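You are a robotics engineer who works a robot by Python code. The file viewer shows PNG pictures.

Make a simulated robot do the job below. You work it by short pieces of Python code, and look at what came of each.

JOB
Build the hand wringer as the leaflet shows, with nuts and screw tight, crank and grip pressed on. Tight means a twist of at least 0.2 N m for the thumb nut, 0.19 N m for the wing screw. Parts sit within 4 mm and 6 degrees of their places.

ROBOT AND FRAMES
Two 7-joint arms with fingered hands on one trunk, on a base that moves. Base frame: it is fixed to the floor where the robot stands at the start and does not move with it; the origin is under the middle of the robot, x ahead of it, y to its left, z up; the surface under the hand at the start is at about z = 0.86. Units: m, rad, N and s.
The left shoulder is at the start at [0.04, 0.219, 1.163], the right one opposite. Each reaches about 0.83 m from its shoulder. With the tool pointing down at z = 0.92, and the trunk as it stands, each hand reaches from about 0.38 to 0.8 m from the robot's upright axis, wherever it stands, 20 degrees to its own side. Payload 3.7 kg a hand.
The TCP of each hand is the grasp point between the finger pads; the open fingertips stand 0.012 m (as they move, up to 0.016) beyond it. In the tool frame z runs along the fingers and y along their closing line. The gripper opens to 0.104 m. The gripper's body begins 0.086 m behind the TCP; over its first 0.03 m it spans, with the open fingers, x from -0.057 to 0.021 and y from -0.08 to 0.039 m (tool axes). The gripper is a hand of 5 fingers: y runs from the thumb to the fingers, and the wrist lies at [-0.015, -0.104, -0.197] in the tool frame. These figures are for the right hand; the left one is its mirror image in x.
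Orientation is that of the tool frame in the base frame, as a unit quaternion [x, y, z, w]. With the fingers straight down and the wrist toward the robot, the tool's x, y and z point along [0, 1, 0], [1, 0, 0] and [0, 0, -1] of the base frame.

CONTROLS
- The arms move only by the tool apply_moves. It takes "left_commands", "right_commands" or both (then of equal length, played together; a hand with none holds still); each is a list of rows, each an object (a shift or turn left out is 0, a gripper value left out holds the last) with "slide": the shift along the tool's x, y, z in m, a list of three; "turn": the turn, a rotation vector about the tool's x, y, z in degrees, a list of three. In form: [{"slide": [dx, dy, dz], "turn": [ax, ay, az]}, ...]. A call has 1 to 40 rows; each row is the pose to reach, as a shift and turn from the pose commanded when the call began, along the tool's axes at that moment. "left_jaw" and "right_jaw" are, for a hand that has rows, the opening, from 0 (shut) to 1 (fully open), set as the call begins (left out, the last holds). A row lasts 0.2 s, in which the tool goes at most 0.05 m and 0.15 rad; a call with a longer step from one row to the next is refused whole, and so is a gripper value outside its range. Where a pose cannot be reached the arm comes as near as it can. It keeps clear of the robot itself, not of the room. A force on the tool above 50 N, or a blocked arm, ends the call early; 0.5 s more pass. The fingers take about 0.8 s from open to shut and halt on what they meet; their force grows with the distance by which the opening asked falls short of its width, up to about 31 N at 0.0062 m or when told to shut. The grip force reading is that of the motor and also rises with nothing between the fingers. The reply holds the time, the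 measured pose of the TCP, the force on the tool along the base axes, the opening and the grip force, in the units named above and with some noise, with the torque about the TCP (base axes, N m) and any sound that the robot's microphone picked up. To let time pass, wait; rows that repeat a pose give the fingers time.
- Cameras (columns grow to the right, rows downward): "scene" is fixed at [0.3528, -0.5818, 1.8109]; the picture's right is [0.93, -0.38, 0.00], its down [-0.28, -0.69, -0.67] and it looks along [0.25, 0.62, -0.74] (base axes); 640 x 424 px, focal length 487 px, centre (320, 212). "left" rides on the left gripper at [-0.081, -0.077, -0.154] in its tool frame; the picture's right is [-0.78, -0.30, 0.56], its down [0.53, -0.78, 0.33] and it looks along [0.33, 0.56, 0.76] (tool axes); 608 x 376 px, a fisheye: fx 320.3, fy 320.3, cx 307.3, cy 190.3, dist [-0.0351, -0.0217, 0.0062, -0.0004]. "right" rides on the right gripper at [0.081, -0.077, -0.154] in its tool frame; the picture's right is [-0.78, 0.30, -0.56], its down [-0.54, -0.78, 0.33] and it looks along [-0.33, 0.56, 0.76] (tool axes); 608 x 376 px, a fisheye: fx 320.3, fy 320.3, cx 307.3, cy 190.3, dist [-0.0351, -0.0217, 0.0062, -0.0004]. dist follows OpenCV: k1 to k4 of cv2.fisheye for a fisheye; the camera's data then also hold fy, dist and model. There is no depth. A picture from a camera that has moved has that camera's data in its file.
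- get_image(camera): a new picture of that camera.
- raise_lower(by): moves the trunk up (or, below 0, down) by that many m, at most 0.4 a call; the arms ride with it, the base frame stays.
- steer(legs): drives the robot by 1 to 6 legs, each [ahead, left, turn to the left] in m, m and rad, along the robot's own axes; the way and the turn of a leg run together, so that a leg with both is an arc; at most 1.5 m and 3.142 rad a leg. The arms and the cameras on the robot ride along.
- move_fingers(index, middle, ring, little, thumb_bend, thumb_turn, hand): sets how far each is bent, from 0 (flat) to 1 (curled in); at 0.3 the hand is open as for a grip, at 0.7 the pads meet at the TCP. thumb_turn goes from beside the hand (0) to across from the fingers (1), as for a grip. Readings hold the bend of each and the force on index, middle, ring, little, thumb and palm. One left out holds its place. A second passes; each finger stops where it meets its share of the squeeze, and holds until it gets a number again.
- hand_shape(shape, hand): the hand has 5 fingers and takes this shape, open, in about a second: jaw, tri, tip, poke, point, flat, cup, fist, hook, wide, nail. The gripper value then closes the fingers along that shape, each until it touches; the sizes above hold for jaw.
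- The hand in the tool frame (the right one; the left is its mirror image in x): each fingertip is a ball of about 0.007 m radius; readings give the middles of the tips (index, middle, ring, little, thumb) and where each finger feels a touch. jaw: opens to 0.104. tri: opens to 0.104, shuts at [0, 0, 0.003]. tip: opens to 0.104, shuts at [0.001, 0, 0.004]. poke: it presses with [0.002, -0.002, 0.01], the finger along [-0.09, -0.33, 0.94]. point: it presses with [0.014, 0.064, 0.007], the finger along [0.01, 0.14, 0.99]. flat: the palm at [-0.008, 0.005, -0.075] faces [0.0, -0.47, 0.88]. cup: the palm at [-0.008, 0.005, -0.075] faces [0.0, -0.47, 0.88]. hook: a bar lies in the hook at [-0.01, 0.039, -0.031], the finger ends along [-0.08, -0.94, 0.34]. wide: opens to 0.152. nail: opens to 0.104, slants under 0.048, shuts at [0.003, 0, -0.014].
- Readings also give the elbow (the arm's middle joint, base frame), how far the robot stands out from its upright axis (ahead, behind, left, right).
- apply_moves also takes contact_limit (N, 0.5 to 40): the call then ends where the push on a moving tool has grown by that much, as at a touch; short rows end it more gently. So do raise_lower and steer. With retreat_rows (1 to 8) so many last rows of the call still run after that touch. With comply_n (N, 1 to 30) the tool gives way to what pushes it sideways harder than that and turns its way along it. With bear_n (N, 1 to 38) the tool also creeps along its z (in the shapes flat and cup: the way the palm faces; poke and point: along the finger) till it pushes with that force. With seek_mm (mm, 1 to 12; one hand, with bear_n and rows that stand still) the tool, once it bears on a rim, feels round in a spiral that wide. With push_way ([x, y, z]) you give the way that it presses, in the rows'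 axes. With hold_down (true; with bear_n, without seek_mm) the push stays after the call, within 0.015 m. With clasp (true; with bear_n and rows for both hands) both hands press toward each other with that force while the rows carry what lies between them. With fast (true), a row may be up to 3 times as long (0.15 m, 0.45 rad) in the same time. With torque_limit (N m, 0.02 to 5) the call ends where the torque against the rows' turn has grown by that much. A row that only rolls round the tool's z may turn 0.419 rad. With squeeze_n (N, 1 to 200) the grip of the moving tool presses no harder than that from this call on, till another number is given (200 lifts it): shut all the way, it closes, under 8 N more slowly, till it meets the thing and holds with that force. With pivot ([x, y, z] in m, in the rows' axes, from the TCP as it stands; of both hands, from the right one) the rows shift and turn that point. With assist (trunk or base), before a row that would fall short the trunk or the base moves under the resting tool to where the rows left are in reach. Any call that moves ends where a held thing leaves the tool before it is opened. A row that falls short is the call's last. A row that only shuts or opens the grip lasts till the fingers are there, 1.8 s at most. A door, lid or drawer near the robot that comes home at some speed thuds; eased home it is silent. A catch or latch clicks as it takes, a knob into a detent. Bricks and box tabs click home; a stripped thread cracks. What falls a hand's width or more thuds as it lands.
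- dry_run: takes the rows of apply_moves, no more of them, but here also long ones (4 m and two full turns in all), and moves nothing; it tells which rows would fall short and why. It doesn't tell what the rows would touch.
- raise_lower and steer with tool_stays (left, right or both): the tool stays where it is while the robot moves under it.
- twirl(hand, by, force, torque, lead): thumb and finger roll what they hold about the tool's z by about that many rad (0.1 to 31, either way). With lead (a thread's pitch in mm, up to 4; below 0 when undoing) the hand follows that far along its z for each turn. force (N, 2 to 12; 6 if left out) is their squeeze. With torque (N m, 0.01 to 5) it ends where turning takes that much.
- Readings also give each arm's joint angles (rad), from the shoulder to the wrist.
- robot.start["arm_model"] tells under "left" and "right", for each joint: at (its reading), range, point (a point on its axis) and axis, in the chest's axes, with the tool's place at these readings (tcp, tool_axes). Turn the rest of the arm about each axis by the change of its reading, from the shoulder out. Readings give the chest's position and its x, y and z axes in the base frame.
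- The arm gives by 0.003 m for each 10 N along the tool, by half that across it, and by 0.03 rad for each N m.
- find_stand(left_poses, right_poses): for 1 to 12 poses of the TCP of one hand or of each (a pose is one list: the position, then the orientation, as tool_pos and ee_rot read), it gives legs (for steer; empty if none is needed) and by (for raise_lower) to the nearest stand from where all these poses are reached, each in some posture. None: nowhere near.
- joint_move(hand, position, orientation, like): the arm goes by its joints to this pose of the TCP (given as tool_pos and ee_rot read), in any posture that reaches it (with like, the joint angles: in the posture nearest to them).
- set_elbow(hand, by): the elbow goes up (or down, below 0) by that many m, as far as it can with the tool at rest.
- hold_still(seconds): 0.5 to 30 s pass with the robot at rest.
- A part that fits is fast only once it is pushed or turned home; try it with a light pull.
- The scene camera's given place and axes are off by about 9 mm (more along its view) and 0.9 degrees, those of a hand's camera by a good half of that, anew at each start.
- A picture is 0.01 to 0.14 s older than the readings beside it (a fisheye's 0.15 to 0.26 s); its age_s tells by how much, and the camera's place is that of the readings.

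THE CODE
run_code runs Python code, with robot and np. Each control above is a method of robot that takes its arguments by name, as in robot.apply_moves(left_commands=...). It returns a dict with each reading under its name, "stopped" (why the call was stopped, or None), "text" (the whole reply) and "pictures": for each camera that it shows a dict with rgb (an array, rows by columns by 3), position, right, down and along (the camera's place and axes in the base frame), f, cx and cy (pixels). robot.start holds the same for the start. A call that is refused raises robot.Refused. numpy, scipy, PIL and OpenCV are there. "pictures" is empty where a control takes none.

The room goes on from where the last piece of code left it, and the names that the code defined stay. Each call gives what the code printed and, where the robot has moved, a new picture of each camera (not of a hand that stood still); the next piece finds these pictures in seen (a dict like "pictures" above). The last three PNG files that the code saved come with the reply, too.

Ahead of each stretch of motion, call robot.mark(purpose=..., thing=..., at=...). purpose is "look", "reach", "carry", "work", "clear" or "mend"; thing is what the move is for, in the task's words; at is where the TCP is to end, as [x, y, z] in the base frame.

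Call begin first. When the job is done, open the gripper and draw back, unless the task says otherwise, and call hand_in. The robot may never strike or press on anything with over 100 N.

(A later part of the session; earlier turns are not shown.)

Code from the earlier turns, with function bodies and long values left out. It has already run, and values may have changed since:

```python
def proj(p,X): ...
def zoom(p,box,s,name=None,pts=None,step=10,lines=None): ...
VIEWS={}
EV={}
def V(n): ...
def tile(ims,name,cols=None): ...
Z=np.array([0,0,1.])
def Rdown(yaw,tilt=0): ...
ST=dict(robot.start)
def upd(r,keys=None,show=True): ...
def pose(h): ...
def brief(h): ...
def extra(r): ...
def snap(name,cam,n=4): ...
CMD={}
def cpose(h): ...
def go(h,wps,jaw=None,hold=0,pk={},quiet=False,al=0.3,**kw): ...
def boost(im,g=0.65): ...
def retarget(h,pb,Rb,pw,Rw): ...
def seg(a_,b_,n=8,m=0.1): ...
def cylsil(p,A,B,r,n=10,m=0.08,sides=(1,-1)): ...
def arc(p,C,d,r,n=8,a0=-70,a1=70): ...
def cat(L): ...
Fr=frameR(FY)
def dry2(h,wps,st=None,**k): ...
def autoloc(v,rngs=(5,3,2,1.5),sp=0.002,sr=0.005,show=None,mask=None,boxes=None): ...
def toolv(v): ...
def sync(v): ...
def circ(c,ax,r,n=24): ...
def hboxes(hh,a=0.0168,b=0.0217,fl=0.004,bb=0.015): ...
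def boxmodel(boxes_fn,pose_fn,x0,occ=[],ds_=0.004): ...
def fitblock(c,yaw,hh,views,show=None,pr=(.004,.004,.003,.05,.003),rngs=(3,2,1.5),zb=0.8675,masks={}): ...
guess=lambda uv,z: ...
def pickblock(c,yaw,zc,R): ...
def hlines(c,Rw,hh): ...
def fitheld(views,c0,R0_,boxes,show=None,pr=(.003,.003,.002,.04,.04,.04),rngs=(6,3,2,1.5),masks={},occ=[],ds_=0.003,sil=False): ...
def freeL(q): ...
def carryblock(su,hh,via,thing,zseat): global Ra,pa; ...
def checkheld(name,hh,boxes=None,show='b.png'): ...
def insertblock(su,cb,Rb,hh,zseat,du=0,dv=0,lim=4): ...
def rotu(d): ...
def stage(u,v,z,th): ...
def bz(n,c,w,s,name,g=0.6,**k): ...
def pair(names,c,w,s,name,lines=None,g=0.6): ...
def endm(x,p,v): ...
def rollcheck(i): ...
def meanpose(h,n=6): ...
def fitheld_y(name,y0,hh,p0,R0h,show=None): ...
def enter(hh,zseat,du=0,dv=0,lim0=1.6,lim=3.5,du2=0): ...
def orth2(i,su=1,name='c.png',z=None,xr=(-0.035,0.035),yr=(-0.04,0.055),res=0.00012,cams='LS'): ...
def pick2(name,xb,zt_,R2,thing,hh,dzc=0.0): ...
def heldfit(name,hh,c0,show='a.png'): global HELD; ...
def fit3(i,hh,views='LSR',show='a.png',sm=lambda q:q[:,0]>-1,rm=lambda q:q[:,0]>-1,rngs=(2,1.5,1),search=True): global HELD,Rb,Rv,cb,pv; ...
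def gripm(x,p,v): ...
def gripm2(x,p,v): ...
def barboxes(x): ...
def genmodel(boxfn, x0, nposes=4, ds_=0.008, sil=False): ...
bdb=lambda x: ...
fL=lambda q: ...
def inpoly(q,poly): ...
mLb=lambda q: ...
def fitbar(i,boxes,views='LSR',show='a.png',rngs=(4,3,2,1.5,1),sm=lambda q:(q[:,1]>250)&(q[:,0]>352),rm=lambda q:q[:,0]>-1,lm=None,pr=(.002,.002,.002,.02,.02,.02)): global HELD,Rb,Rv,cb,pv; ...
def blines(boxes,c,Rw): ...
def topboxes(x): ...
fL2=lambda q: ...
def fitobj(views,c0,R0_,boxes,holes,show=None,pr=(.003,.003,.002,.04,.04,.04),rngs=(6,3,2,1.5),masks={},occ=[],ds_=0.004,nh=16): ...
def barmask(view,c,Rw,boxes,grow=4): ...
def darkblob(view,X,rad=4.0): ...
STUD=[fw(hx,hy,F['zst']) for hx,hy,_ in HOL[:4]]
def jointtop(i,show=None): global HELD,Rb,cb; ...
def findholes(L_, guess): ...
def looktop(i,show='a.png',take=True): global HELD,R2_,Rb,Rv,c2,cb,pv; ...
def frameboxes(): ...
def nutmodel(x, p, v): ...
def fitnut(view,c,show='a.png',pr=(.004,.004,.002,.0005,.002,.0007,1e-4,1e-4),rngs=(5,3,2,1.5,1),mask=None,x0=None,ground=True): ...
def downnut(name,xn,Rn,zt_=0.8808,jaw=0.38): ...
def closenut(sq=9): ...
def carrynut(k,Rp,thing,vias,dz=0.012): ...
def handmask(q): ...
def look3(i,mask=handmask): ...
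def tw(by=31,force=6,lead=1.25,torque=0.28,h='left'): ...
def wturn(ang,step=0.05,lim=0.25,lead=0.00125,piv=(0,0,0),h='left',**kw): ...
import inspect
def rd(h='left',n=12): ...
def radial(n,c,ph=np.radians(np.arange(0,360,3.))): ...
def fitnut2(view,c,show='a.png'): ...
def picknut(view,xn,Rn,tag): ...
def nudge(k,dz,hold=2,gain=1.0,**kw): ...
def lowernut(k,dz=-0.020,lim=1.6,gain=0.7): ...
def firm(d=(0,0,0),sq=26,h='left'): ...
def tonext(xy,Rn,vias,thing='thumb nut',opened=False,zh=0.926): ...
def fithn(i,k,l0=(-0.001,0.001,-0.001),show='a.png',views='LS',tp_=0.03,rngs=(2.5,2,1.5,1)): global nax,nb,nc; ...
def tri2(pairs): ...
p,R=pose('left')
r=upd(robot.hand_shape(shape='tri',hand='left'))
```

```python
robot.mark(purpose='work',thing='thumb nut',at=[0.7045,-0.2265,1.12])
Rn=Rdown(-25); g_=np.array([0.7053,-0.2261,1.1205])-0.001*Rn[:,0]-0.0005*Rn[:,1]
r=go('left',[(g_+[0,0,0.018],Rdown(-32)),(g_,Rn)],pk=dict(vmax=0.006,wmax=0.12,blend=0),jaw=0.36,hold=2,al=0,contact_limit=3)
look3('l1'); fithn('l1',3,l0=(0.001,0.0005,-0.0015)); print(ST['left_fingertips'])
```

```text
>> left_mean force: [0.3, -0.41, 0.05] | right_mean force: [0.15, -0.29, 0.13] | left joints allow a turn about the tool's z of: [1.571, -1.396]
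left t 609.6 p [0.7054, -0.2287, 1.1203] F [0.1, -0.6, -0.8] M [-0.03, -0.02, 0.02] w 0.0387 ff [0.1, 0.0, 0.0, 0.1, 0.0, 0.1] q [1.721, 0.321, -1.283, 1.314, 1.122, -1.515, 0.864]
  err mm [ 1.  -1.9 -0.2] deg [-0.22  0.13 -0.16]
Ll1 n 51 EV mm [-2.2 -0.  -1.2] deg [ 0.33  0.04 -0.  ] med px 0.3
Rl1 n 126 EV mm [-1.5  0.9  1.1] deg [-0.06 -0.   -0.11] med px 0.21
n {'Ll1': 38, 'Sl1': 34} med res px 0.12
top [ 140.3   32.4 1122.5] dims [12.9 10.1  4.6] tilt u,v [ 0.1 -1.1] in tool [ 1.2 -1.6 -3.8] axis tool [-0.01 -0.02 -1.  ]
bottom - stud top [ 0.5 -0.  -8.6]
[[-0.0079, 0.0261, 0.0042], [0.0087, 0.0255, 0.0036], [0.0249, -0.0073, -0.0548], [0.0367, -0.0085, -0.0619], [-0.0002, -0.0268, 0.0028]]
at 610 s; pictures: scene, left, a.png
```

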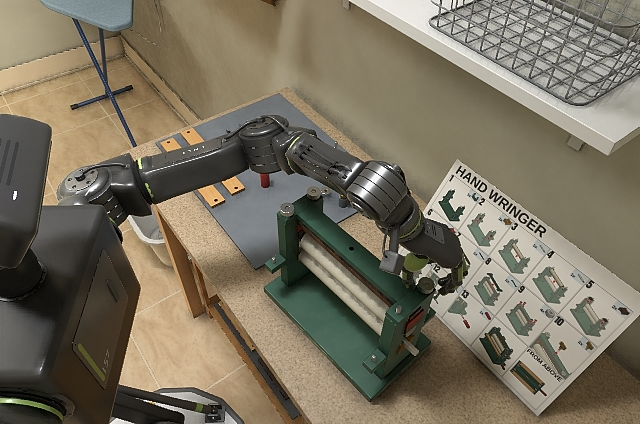

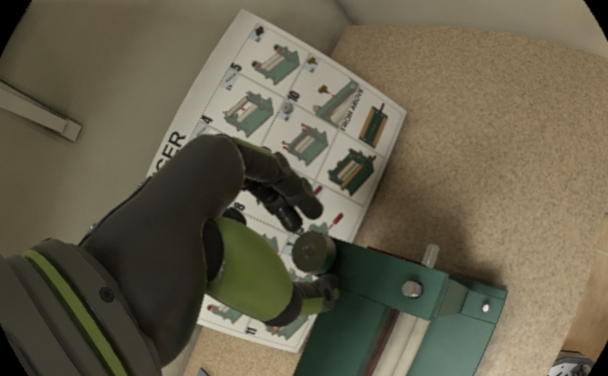

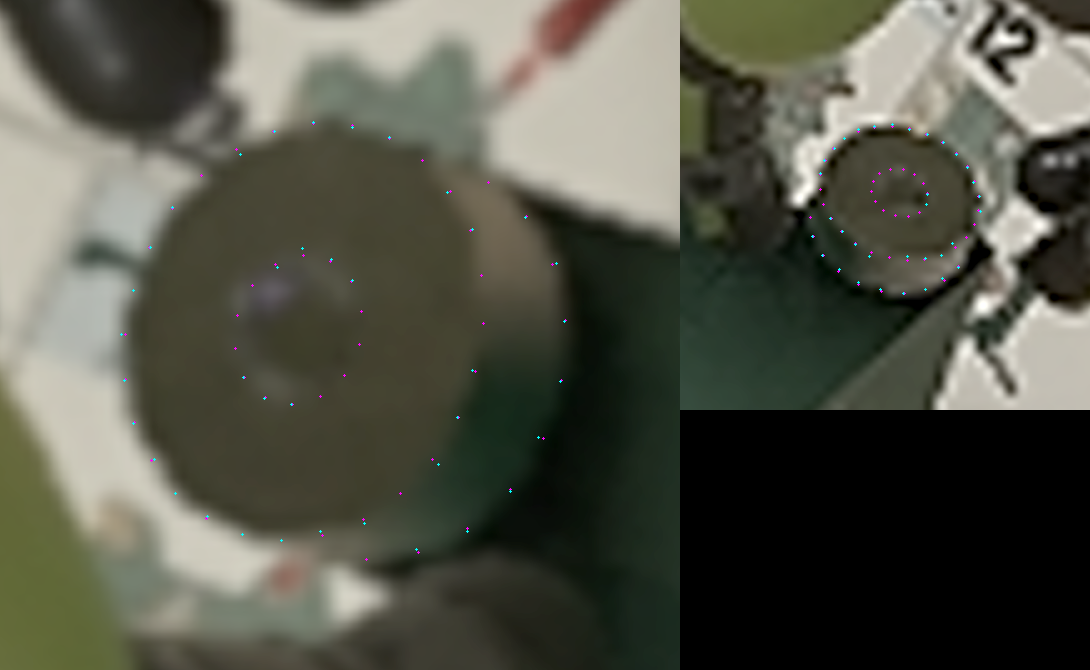

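```python
firm((0.0012,-0.0005,0.0),sq=28); M0=float(ST['left_moment'][2]); print(ST['left_fingertips'])
if np.linalg.norm(ST['left_contact_force'][:2])<5:
    r=wturn(1.3,step=0.05,lim=float(np.clip(0.28-M0,0.15,0.32))); print(ST['left_fingertips'])
```

```text
>> left_mean force: [0.11, -0.7, 0.18] | left_touch: [[-0.006, 0.0108, 0.0037], [0.007, 0.0103, 0.0031], -, -, [0.0004, -0.014, 0.0027]] | right_mean force: [0.13, -0.04, 0.12] | left joints allow a turn about the tool's z of: [1.396, -1.396]
left t 611.7 p [0.7041, -0.2278, 1.1195] F [-0.9, -1.7, 0.1] M [-0.01, 0.0, 0.05] w 0.0177 ff [10.1, 8.8, 0.1, 0.1, 17.0, 0.1] q [1.719, 0.326, -1.283, 1.319, 1.122, -1.515, 0.864]
  err mm [-0.4 -2.3 -1. ] deg [-0.22  0.13 -0.16]
left t 612.2 p [0.7038, -0.2278, 1.1194] F [-1.1, -0.9, 0.9] M [-0.02, -0.01, -0.02] w 0.0172 ff [12.5, 13.9, 0.0, 0.0, 24.6, 0.1] q [1.719, 0.326, -1.283, 1.321, 1.122, -1.515, 0.864]
left t 612.7 p [0.7039, -0.2276, 1.1195] F [-3.6, -2.2, -0.2] M [-0.01, -0.02, 0.04] w 0.0158 ff [12.7, 14.1, 0.1, 0.0, 26.0, 0.0] q [1.719, 0.326, -1.283, 1.321, 1.122, -1.515, 0.866]
F tool [-2.5 -1.2  0.2] [[-0.0059, 0.0094, 0.0043], [0.0074, 0.0114, 0.0027], None, None, [0.0, -0.0141, 0.0021]]
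[[-0.0092, 0.013, 0.0028], [0.0075, 0.0153, 0.0024], [0.0256, -0.0046, -0.0649], [0.0364, -0.0063, -0.0713], [-0.0011, -0.0189, 0.002]]
STOPPED: stopped in row 11 (left hand): the torque grew by the amount asked; the commanded pose is now the measured one
  >> left_touch: [[-0.0055, 0.0104, 0.0035], [0.0061, 0.0102, 0.003], -, -, [0.0009, -0.0144, 0.0024]] | left joints allow a turn about the tool's z of: [1.047, -1.745] | stopped in row 11 (left hand): the torque grew by the amount asked; the commanded pose is now the measured one
left t 616.5 p [0.7037, -0.2274, 1.1194] F [-0.9, 1.0, 0.3] M [-0.02, 0.0, 0.32] w 0.0159 ff [14.1, 17.5, 0.0, 0.1, 27.7, 0.0] q [1.658, 0.368, -1.176, 1.257, 1.312, -1.386, 0.316]
turned 0.467 Mz tool -0.32
[[-0.0074, 0.0135, 0.0042], [0.0103, 0.0127, 0.0026], [0.0248, -0.0042, -0.065], [0.0364, -0.0063, -0.0713], [-0.0004, -0.0195, 0.0024]]
at 617 s; pictures: scene, left
```

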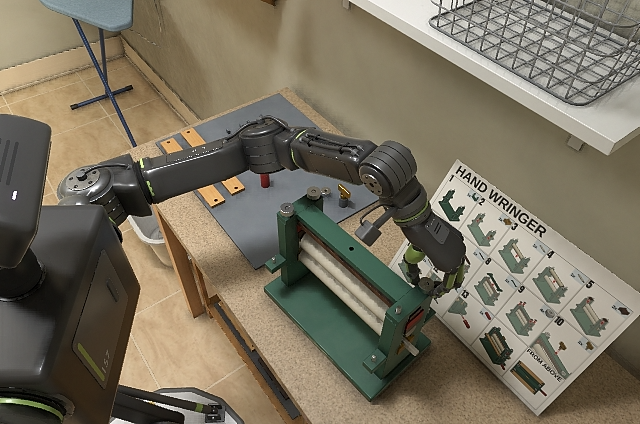

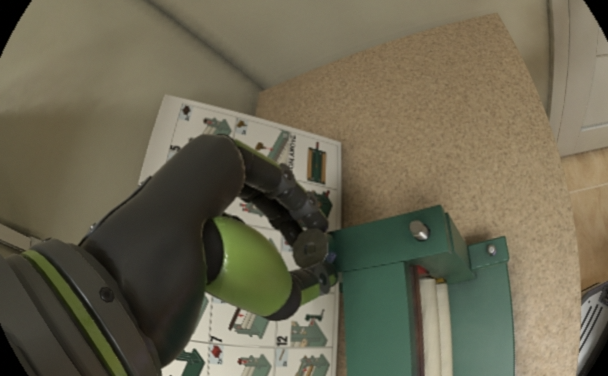

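```python
robot.mark(purpose='clear',thing='thumb nut',at=[0.704,-0.227,1.165])
CMD.clear(); p,R=pose('left')
r=go('left',[(p+[0,0,0.002],R)],jaw=0.45,hold=1,al=0,squeeze_n=9,quiet=True)
Rn=Rdown(14); xa=np.array([0.7357,0.2418,0.945])
wps=[(p+[0,0.002,0.045],R),(np.array([0.68,0.06,1.18]),Rdown(-20)),(np.array([0.71,0.21,1.08]),Rdown(5)),(xa+[0,0.003,0.04],Rn),(xa+[0,0.003,0.02],Rn)]
d=dry2('left',wps+[(np.array([0.7357,0.2418,0.881]),Rn)],blend=0.03,vmax=0.04); print(d)
if 'every' in d:
    robot.mark(purpose='reach',thing='thumb nut',at=[0.7357,0.2418,0.881])
    r=go('left',wps,pk=dict(blend=0.03,vmax=0.04),hold=0)
    r=upd(robot.hand_shape(shape='tip',hand='left')); brief('left'); CMD.clear()
    snap('Lm1','left'); EV.pop('Lm1',None); xC=fitnut2('Lm1',[0.7357,0.2418])
```

```text
>> left joints allow a turn about the tool's z of: [1.047, -1.745]
every row is in reach
  >> left joints allow a turn about the tool's z of: [2.269, -2.443]
left t 622.9 p [0.7438, 0.2459, 0.9633] F [0.4, -0.2, 0.2] M [0.0, -0.03, 0.02] w 0.0475 ff [0.0, 0.0, 0.0, 0.0, 0.1, 0.0] q [1.276, 1.447, -1.257, 1.759, 1.012, -1.206, 0.986]
  err mm [ 8.1  1.1 -1.7] deg [-0.14 -0.18 -0.93]
left t 623.8 p [0.7437, 0.2455, 0.9636] F [0.0, -0.2, -0.4] M [-0.04, -0.02, 0.0] w 0.0985 ff [0.0, 0.0, 0.1, 0.0, 0.0, 0.0] q [1.276, 1.447, -1.255, 1.761, 1.012, -1.206, 0.988]
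n {'Lm1': 49} med res px 0.15
[735.  244.7 882.   13.4  -0.1   4.2] [-0. -0.]
in tool [ 2.2 -8.8 82.5]
at 624 s; pictures: scene, left, a.png
```

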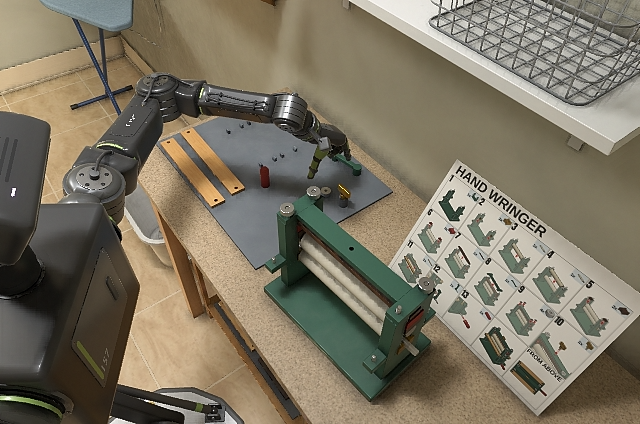

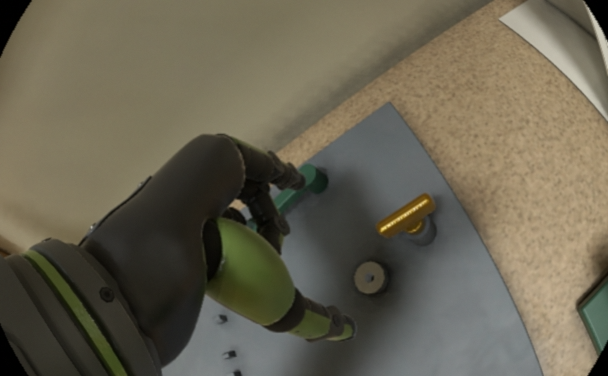

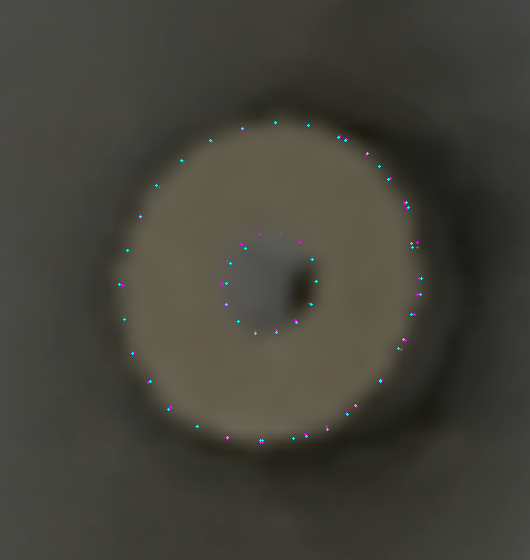

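```python
snap('Sm1','scene',6); EV['Sm1']=EV['Sf1'].copy()
c=np.array([0.765,0.19,0.905])
ims=[]
for n,w,s in [('Lm1',40,6),('Lk1',50,5),('Lk2',55,4.5),('Lj2',55,4.5),('Lj1',50,5),('Sm1',20,12)]:
    vv=dict(V(n)); vv['rgb']=boost(vv['rgb'],0.7); q=proj(vv,c[None])[0]
    ims.append(zoom(vv,(int(q[0]-w),int(q[1]-w),int(q[0]+w),int(q[1]+w)),s))
tile(ims,'a.png',cols=3)
```

```text
at 624 s; pictures: a.png
```

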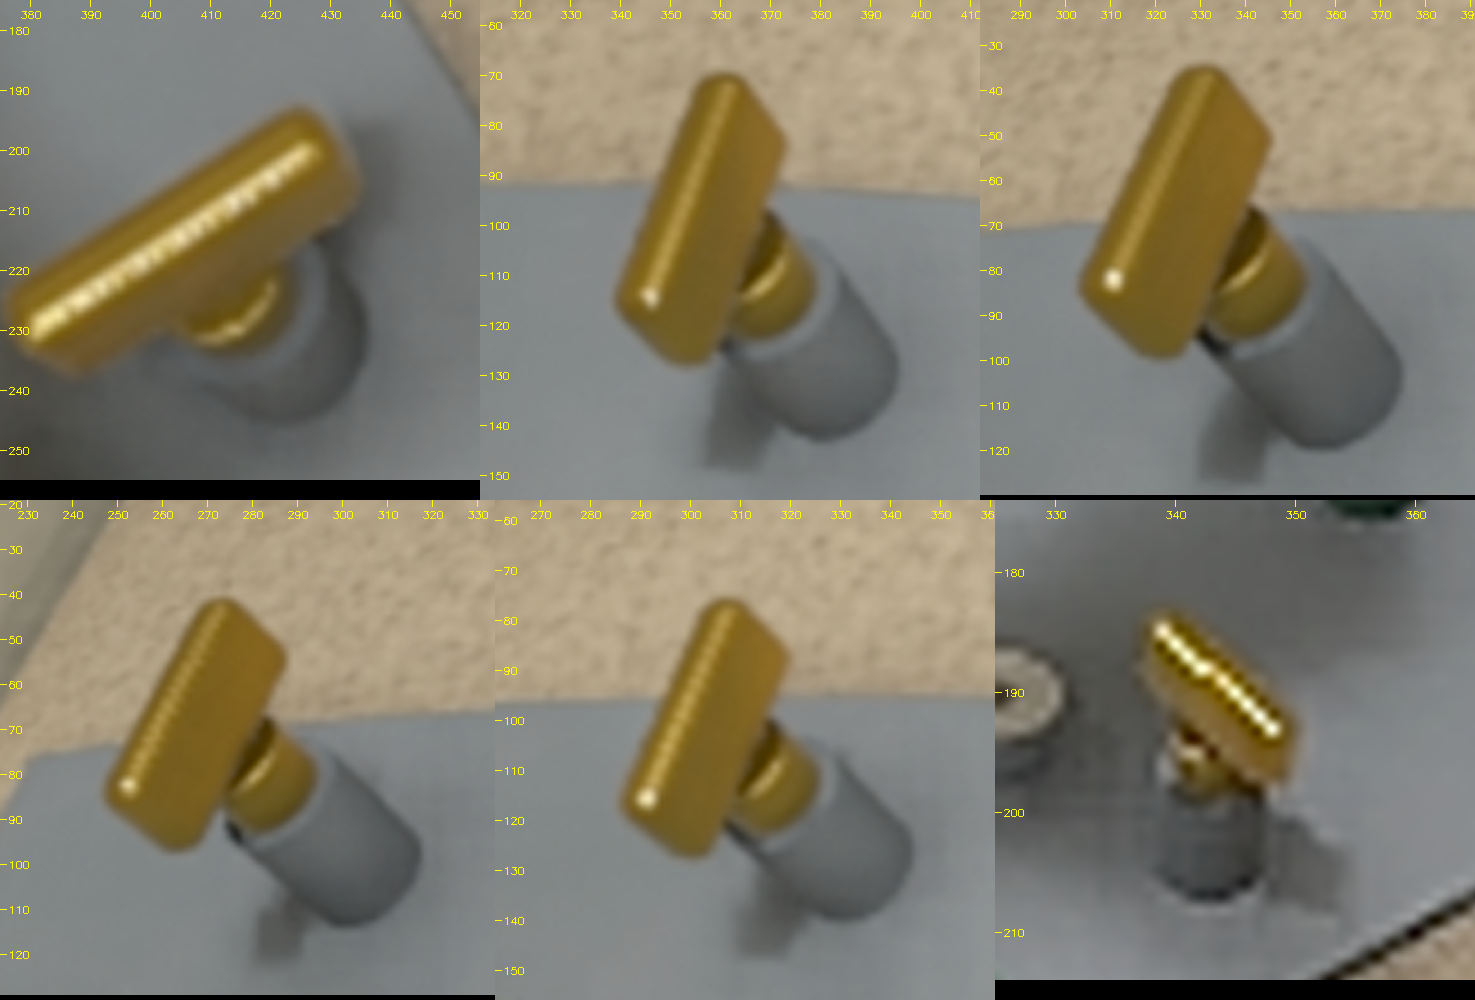

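```python
e1=tri2([('Lm1',(378,226.5)),('Lk1',(343,114.5)),('Lk2',(308,82)),('Lj2',(250.5,82.5)),('Lj1',(289.5,115)),('Sm1',(339,184))])
e2=tri2([('Lm1',(425.5,196)),('Lk1',(360.5,71.5)),('Lk2',(330.5,36.5)),('Lj2',(272.5,43)),('Lj1',(307,77.5)),('Sm1',(349,192.7))])
print(np.round(e1*1000,1),np.round(e2*1000,1),np.linalg.norm(e1-e2),(e1+e2)/2,np.degrees(np.arctan2(*(e1-e2)[1::-1])))
Rn=Rdown(14); print(np.round(Rn.T@(e1-np.array([0.735,0.2437,0.882]))*1000,1))
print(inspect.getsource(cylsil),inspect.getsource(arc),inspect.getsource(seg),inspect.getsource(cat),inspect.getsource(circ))
```

```text
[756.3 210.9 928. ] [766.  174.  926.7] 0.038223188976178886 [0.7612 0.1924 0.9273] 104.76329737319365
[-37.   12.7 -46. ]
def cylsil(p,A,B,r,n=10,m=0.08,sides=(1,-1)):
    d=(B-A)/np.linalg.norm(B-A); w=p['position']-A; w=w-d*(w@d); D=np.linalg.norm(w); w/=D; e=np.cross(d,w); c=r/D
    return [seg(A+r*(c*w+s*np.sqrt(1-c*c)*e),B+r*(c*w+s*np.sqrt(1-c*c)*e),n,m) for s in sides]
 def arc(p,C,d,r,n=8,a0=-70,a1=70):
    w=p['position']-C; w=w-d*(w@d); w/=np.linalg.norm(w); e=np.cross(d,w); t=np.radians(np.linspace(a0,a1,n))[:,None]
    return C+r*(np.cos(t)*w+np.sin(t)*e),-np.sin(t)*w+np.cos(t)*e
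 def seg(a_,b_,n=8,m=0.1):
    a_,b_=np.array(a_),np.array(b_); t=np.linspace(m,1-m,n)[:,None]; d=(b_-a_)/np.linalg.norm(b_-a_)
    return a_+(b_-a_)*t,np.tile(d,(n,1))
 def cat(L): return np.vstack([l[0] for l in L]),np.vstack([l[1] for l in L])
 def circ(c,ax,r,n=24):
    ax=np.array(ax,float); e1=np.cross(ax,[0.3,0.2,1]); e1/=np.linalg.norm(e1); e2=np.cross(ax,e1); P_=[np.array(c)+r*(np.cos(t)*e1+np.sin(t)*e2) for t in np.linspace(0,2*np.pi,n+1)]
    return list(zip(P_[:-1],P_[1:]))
at 624 s; pictures: none, as the robot has not moved
```

```python
def picknut(view,xn,Rn,tag,vmax=0.009):
    pv,Rv=toolv(view); pm=0.5*(pv+pose('left')[0]); g_=np.array([xn[0],xn[1],0.8822])+0.0006*Rn[:,0]+0.001*Rn[:,1]
    w=retarget('left',pm,Rv,g_,Rn)
    go('left',[(w[0]+[0,0,0.03],w[1]),w],pk=dict(vmax=vmax,blend=0),jaw=0.38,al=0,hold=2)
    snap(tag,'left'); EV.pop(tag,None); pv,Rv=toolv(tag)
    x=fitnut2(tag,xn); return Rv.T@(x[:3]-pv)
l=picknut('Lm1',xC,Rdown(14),'Lm2',vmax=0.013); print(ST['left_fingertips'])
```

```text
>> left_mean force: [0.16, -0.65, -0.61] | right_mean force: [0.48, 0.46, -0.31] | left joints allow a turn about the tool's z of: [2.443, -2.618]
left t 626.0 p [0.7344, 0.2448, 0.8817] F [-0.3, -0.3, 0.2] M [0.0, 0.01, 0.0] w 0.0405 ff [0.0, 0.1, 0.0, 0.0, 0.0, 0.1] q [1.114, 1.438, -1.339, 1.763, 0.871, -1.031, 1.159]
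  err mm [-1.3 -1.1 -0. ] deg [-0.02  0.16  0.17]
n {'Lm2': 48} med res px 0.19
[734.5 244.7 882.   13.4  10.1   2.6] [0. 0.]
in tool [-0.3  1.2  0.2]
[[-0.0014, 0.0256, 0.0043], [0.0096, -0.0035, -0.0473], [0.0255, -0.0066, -0.0554], [0.0362, -0.0084, -0.0619], [-0.0001, -0.028, 0.0031]]
at 626 s; pictures: scene, left, a.png
```

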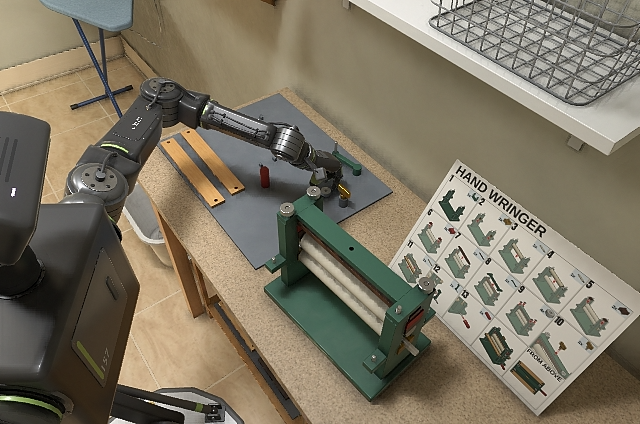

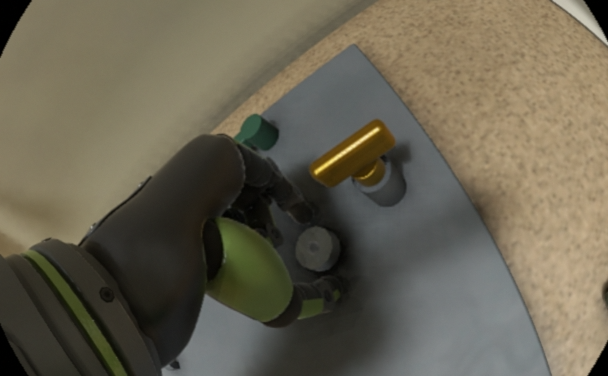

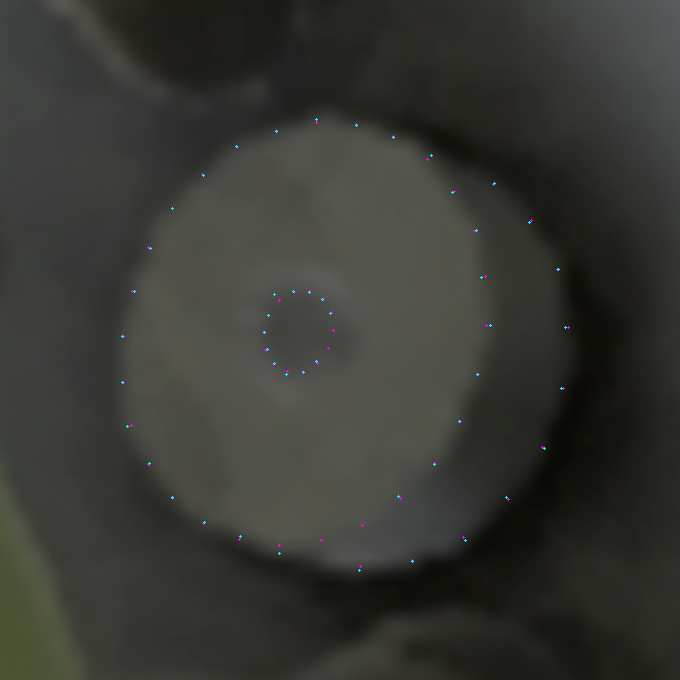

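```python
p,R=cpose('left')
r=go('left',[(p+R@np.array([-0.0003,0.0012,0.0003]),R)],jaw=0.0,hold=3,squeeze_n=9,al=0); print(ST['left_fingertips'])
ok=ST['left_finger forces'][0]>3 and 0.017<ST['left_width']<0.032
if ok:
    p,R=cpose('left'); k=2; yaw=-40; tgt=np.array([0.645,-0.247,1.143])
    wps=[(p+[0,0,0.085],R),(np.array([0.70,0.19,1.10]),Rdown(0)),(np.array([0.665,0.08,1.185]),Rdown(-20)),(tgt+[0,0.01,0.035],Rdown(yaw)),(tgt,Rdown(yaw))]
    d=dry2('left',wps,blend=0.03,vmax=0.04); print(d)
    if 'every' in d:
        robot.mark(purpose='carry',thing='thumb nut',at=[float(t) for t in STUD[k]+[0,0,0.003]])
        r=go('left',wps,pk=dict(blend=0.03,vmax=0.04),hold=2); print(ST['left_elbow'],ST['chest position'])
        look3('m3'); fithn('m3',2,l0=(-0.001,-0.001,-0.002))
        pair(['Lm3','Sm3','Rm3'],STUD[2]+[0,0,0.010],35,7,'b.png')
```

```text
>> left_mean force: [-0.18, -0.2, 0.26] | left_touch: [[-0.0007, 0.014, 0.0035], -, -, -, [-0.0011, -0.0138, 0.0023]] | right_mean force: [0.35, 0.14, 0.14] | left joints allow a turn about the tool's z of: [2.269, -2.618]
left t 627.3 p [0.735, 0.2443, 0.8813] F [-0.7, 0.0, -0.8] M [0.0, 0.0, -0.02] w 0.0247 ff [2.2, 0.1, 0.0, 0.0, 2.3, 0.0] q [1.114, 1.433, -1.337, 1.759, 0.871, -1.031, 1.157]
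  err mm [-1.9 -1.6 -0.1] deg [-0.02  0.16  0.17]
[[0.0002, 0.0193, 0.0036], [0.0096, -0.0035, -0.0473], [0.0245, -0.0063, -0.056], [0.0362, -0.0084, -0.0619], [-0.0001, -0.0198, 0.0031]]
at 627 s; pictures: scene, left
```

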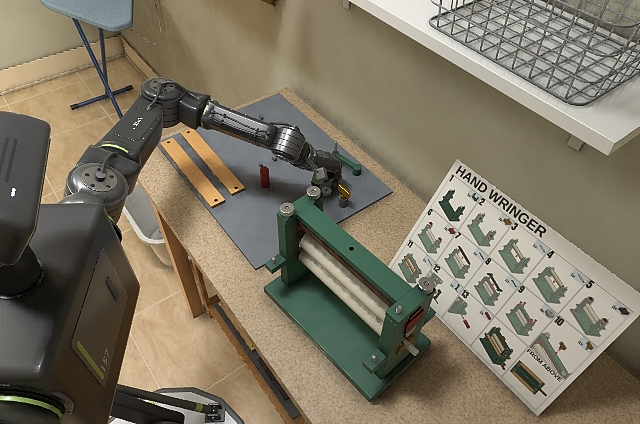

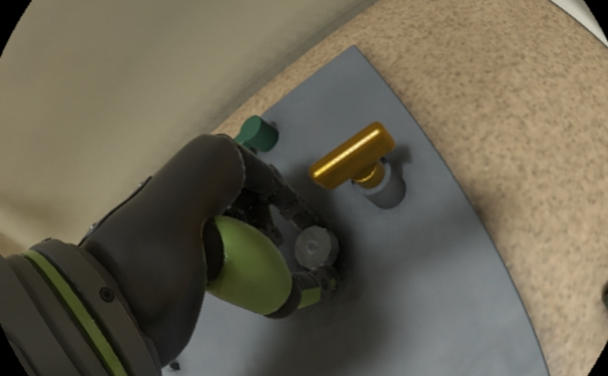

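```python
r=upd(robot.hold_still(seconds=0.5)); brief('left')
ok=ST['left_finger forces'][0]>4 and 0.017<ST['left_width']<0.032
if ok:
    p,R=cpose('left'); k=2; yaw=-40; tgt=np.array([0.645,-0.247,1.143])
    wps=[(p+[0,0,0.085],R),(np.array([0.70,0.19,1.10]),Rdown(0)),(np.array([0.665,0.08,1.185]),Rdown(-20)),(tgt+[0,0.01,0.035],Rdown(yaw)),(tgt,Rdown(yaw))]
    d=dry2('left',wps,blend=0.03,vmax=0.04); print(d)
    if 'every' in d:
        robot.mark(purpose='carry',thing='thumb nut',at=[float(t) for t in STUD[k]+[0,0,0.003]])
        r=go('left',wps,pk=dict(blend=0.03,vmax=0.04),hold=2); print(ST['left_elbow'],ST['chest position'])
        look3('m3'); fithn('m3',2,l0=(-0.001,-0.0,-0.002))
        pair(['Lm3','Sm3','Rm3'],STUD[2]+[0,0,0.010],35,7,'b.png')
```

```text
left t 627.8 p [0.7351, 0.2444, 0.8813] F [0.3, 0.5, -0.6] M [0.04, 0.03, -0.04] w 0.0231 ff [4.2, 0.1, 0.0, 0.0, 4.0, 0.1] q [1.114, 1.433, -1.337, 1.759, 0.871, -1.031, 1.157]
every row is in reach
  >> left_mean force: [0.1, -0.07, -0.51] | left_touch: [[-0.0026, 0.0134, 0.0032], -, -, -, [-0.0017, -0.0127, 0.0037]] | right_mean force: [-0.08, -0.33, -0.11] | left joints allow a turn about the tool's z of: [1.571, -1.745]
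left t 633.0 p [0.6452, -0.2474, 1.1431] F [0.3, -0.3, -0.8] M [-0.01, -0.02, -0.01] w 0.0245 ff [3.6, 0.0, 0.0, 0.0, 3.8, 0.0] q [1.738, 0.319, -1.21, 1.44, 1.222, -1.531, 0.744]
  err mm [ 0.2 -0.4  0.1] deg [0.   0.   0.31]
[0.5433, 0.0984, 1.2179] [0.1181, -0.0671, 1.1609]
Lm3 n 53 EV mm [ 0.5 -1.2 -1.6] deg [-0.08  0.15  0.  ] med px 0.4
Rm3 n 129 EV mm [-2.8  0.8  1.2] deg [-0.12  0.2  -0.08] med px 0.18
n {'Lm3': 26, 'Sm3': 42} med res px 0.22
top [ 143.9  -32.6 1148.6] dims [12.7 10.2  2.9] tilt u,v [ 0.1 -1.1] in tool [-4.  -0.6 -5.7] axis tool [-0.02 -0.01 -1.  ]
bottom - stud top [ 4.1  0.2 17.3]
at 633 s; pictures: scene, left, a.png, b.png
```

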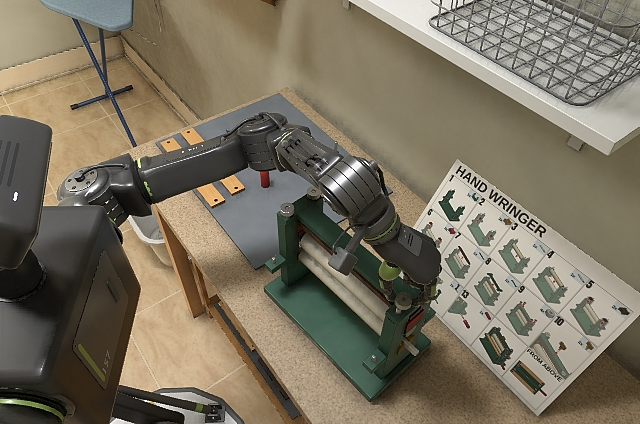

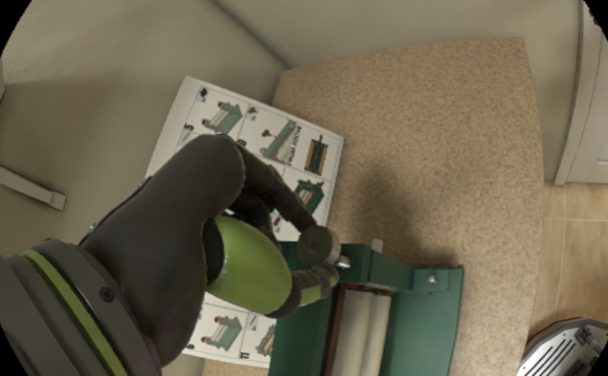

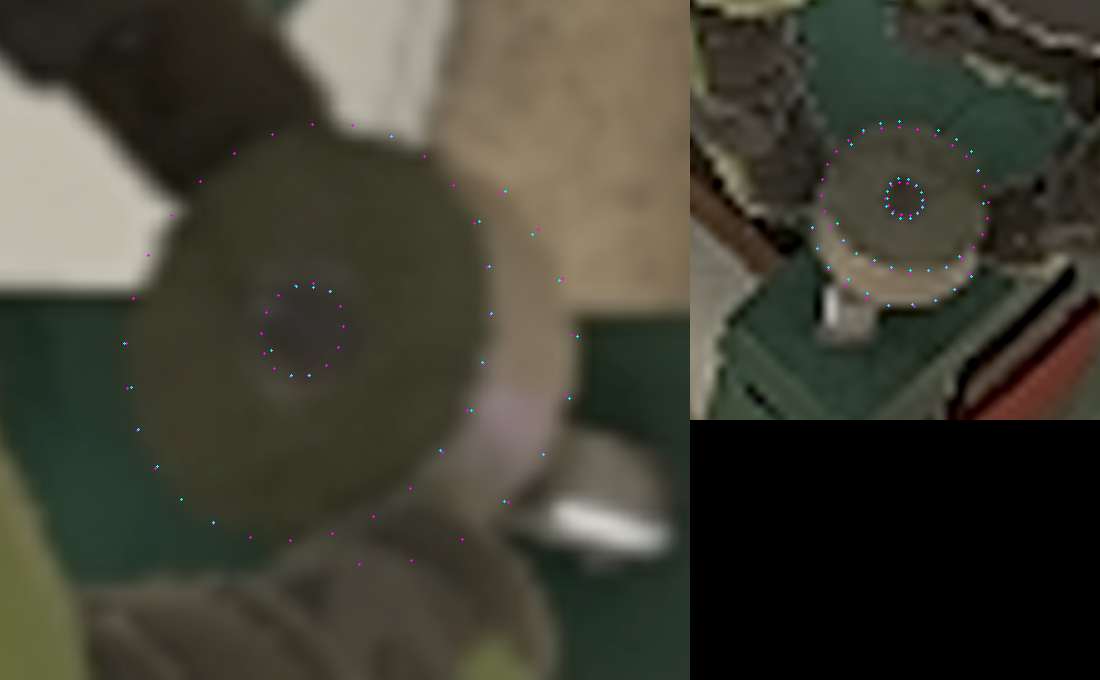

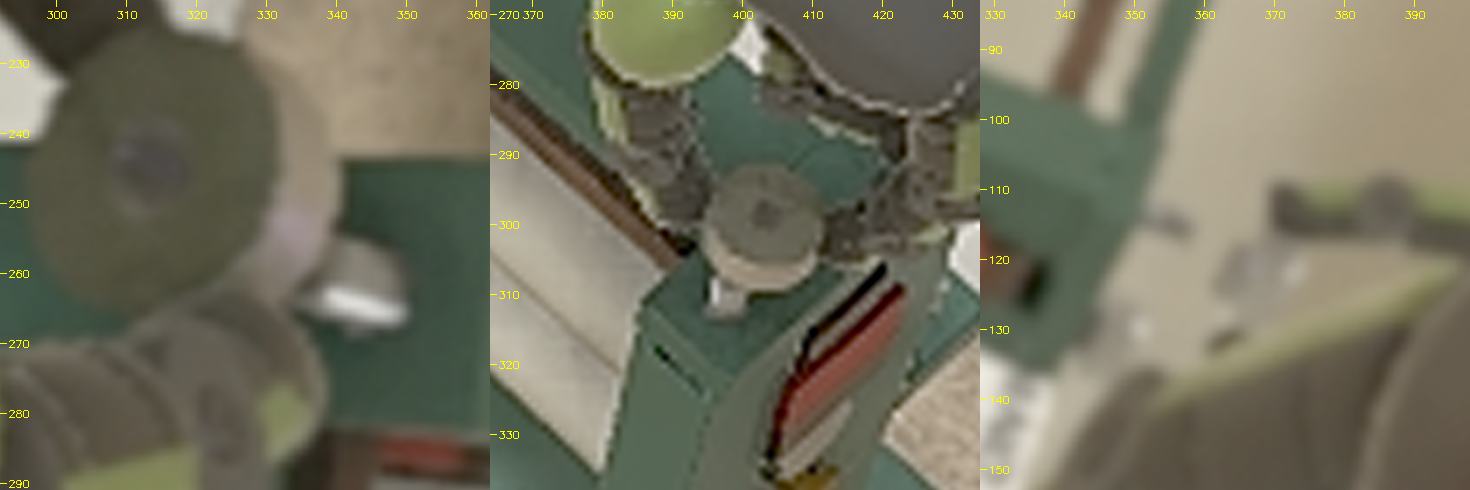

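```python
fithn('m3',2,l0=(-0.003,0.0002,-0.0035),views='LSR')
L_=circ(nc,nax,0.0131)+circ(nb,nax,0.0131)+circ(STUD[2],Z,0.004)+circ(STUD[2]-[0,0,0.014],Z,0.004)+circ(STUD[3],Z,0.0131)+circ(STUD[3]-[0,0,0.0103],Z,0.0131)
pair(['Lm3','Sm3','Rm3'],STUD[2]+[0,0,0.010],30,8,'b.png',lines=L_)
```

```text
n {'Lm3': 28, 'Sm3': 23, 'Rm3': 33} med res px 0.28
top [ 144.6  -30.3 1144.7] dims [13.  10.1  2.8] tilt u,v [ 5.9 -0.4] in tool [-2.3  1.2 -1.8] axis tool [-0.06  0.09 -0.99]
bottom - stud top [ 3.7  2.4 13.6]
at 633 s; pictures: a.png, b.png
```

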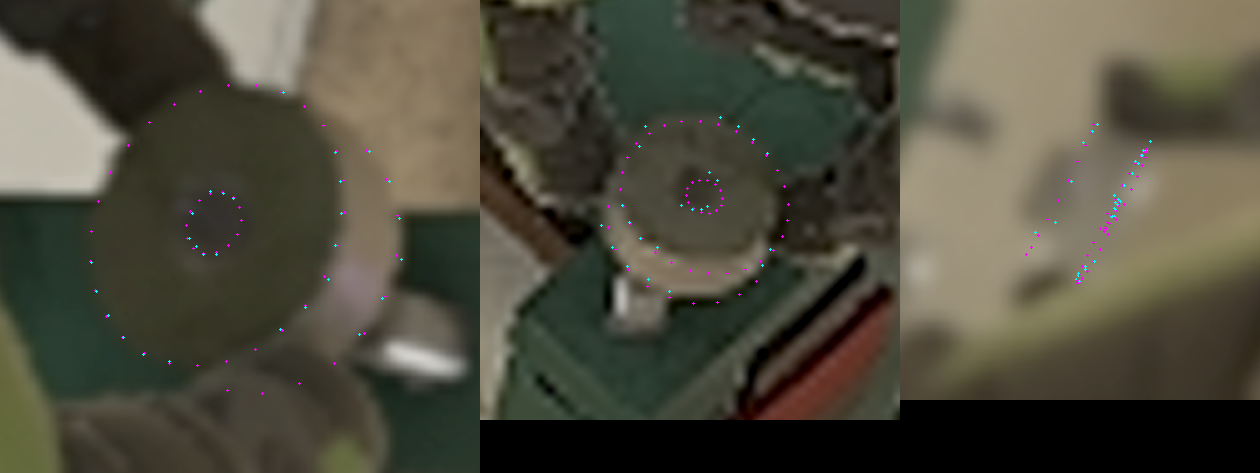

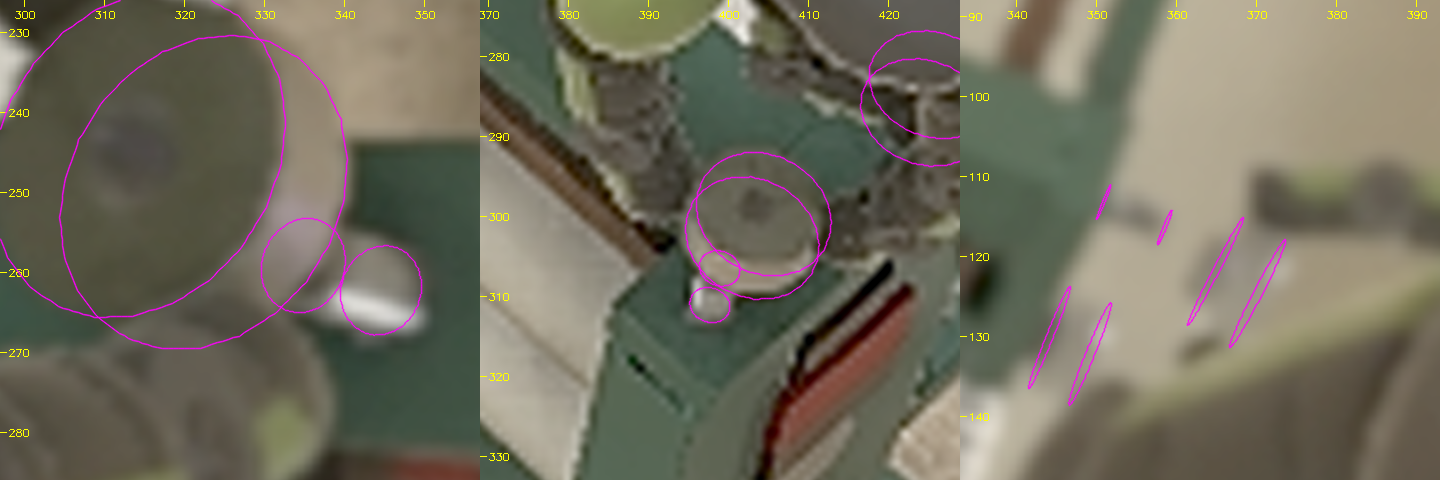

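```python
p,R=cpose('left'); d=Fr@np.array([-0.004,-0.001,0])
r=go('left',[(p+d+[0,0,-0.003],R),(p+d+[0,0,-0.0075],R)],pk=dict(vmax=0.004,blend=0),hold=2,al=0,contact_limit=2.0)
look3('m4'); fithn('m4',2,l0=(-0.003,0.0002,-0.0035))
L_=circ(nc,nax,0.0131)+circ(nb,nax,0.0131)+circ(STUD[2],Z,0.004)+circ(STUD[2]-[0,0,0.014],Z,0.004)
pair(['Lm4','Sm4','Rm4'],STUD[2]+[0,0,0.010],30,8,'b.png',lines=L_)
```

```text
>> left_mean force: [0.65, -0.21, -0.52] | left_touch: [[-0.0023, 0.0144, 0.0045], -, -, -, [-0.0006, -0.0134, 0.0032]] | right_mean force: [-0.03, -0.17, 0.12] | left joints allow a turn about the tool's z of: [1.571, -1.745]
left t 634.4 p [0.6443, -0.2452, 1.1363] F [-0.4, 0.3, -0.2] M [0.04, -0.04, -0.01] w 0.0224 ff [3.6, 0.0, 0.1, 0.1, 3.5, 0.1] q [1.721, 0.337, -1.213, 1.473, 1.213, -1.525, 0.757]
  err mm [ 1.5 -1.5  0.8] deg [0.1  0.05 0.22]
Lm4 n 45 EV mm [-0.6 -0.8 -1.7] deg [-0.01  0.18  0.09] med px 0.25
Rm4 n 130 EV mm [-3.1  0.4  0.5] deg [-0.08  0.15 -0.09] med px 0.19
n {'Lm4': 27, 'Sm4': 40} med res px 0.2
top [ 139.   -30.6 1137.7] dims [13.1 10.4  4.3] tilt u,v [ 0.4 -1. ] in tool [-2.1  0.9 -2.3] axis tool [-0.02 -0.   -1.  ]
bottom - stud top [-0.9  2.2  6.3]
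at 634 s; pictures: scene, left, a.png, b.png
```

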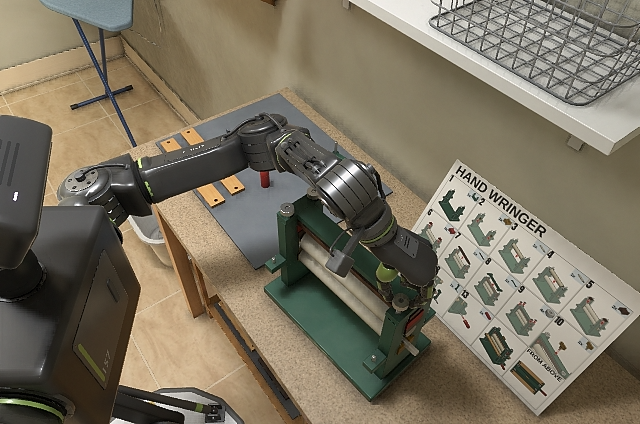

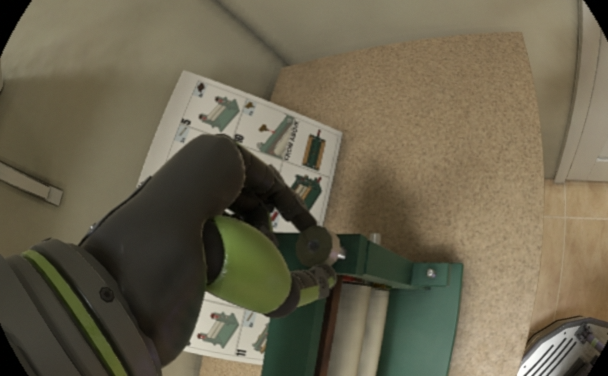

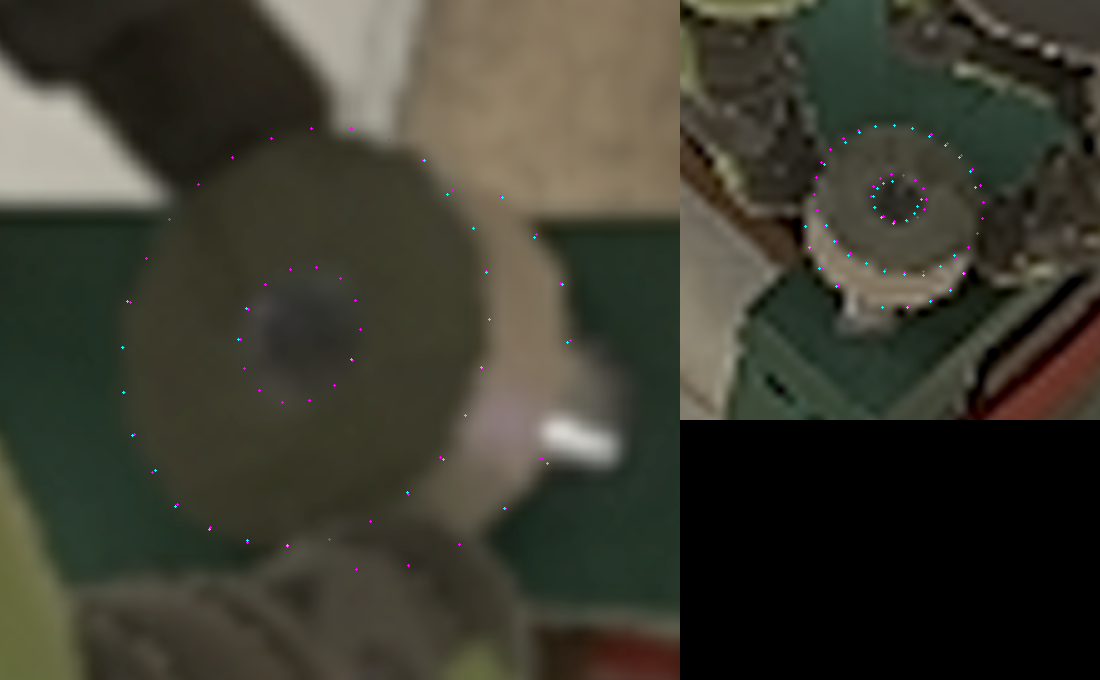

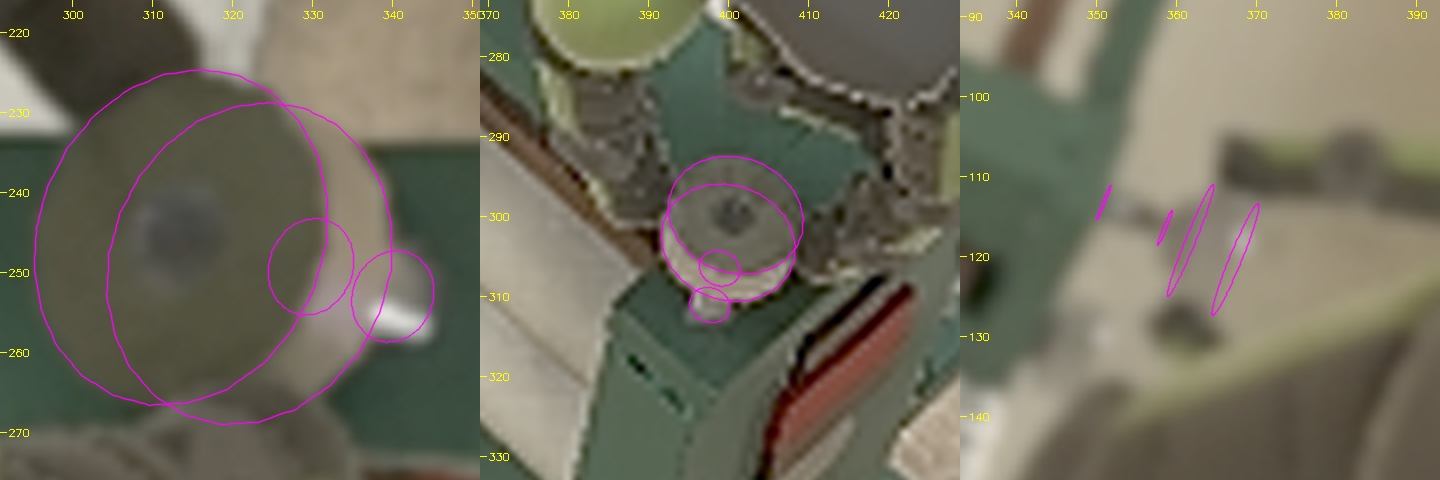

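```python
p,R=cpose('left'); d=Fr@np.array([0.0003,-0.002,0])
r=go('left',[(p+d+[0,0,-0.001],R),(p+d+[0,0,-0.016],R)],pk=dict(vmax=0.0018,blend=0,ease=False),hold=2,al=0,contact_limit=1.8,squeeze_n=9,jaw=0.0)
look3('m5'); fithn('m5',2,l0=(-0.002,0.0005,-0.0025)); print(ST['left_touch'],ST['left_elbow'])
pair(['Lm5','Sm5','Rm5'],STUD[2]+[0,0,0.002],30,8,'b.png')
```

```text
STOPPED: stopped in row 9 (left hand): the force on the tool changed by as much as was asked; the commanded pose now lies on the row's line, as far along as the tool got
  >> left_touch: [[-0.002, 0.0139, 0.0036], -, -, -, [-0.0016, -0.0112, 0.0033]] | left joints allow a turn about the tool's z of: [1.571, -1.745] | stopped in row 9 (left hand): the force on the tool changed by as much as was asked; the commanded pose now lies on the row's line, as far along as the tool got
left t 636.8 p [0.6418, -0.2452, 1.1251] F [1.2, -0.5, 1.1] M [-0.03, -0.02, -0.02] w 0.0243 ff [5.2, 0.1, 0.0, 0.0, 3.3, 0.0] q [1.698, 0.342, -1.22, 1.499, 1.196, -1.517, 0.777]
  err mm [ 0.8 -0.6  5.6] deg [0.   0.   0.22]
Lm5 n 42 EV mm [-0.6 -0.6 -0.6] deg [-0.07  0.22  0.66] med px 0.3
Rm5 n 133 EV mm [-1.3  2.1  4.8] deg [-0.33  0.43 -0.04] med px 0.19
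n {'Lm5': 27, 'Sm5': 36} med res px 0.3
top [ 139.8  -30.9 1125. ] dims [13.2 10.4  4.3] tilt u,v [0.9 0.4] in tool [-1.7  2.8 -0.7] axis tool [-0.01  0.02 -1.  ]
bottom - stud top [-0.1  1.6 -6.5]
[[-0.002, 0.0139, 0.0036], None, None, None, [-0.0016, -0.0112, 0.0033]] [0.5431, 0.1041, 1.2079]
at 637 s; pictures: scene, left, a.png, b.png
```

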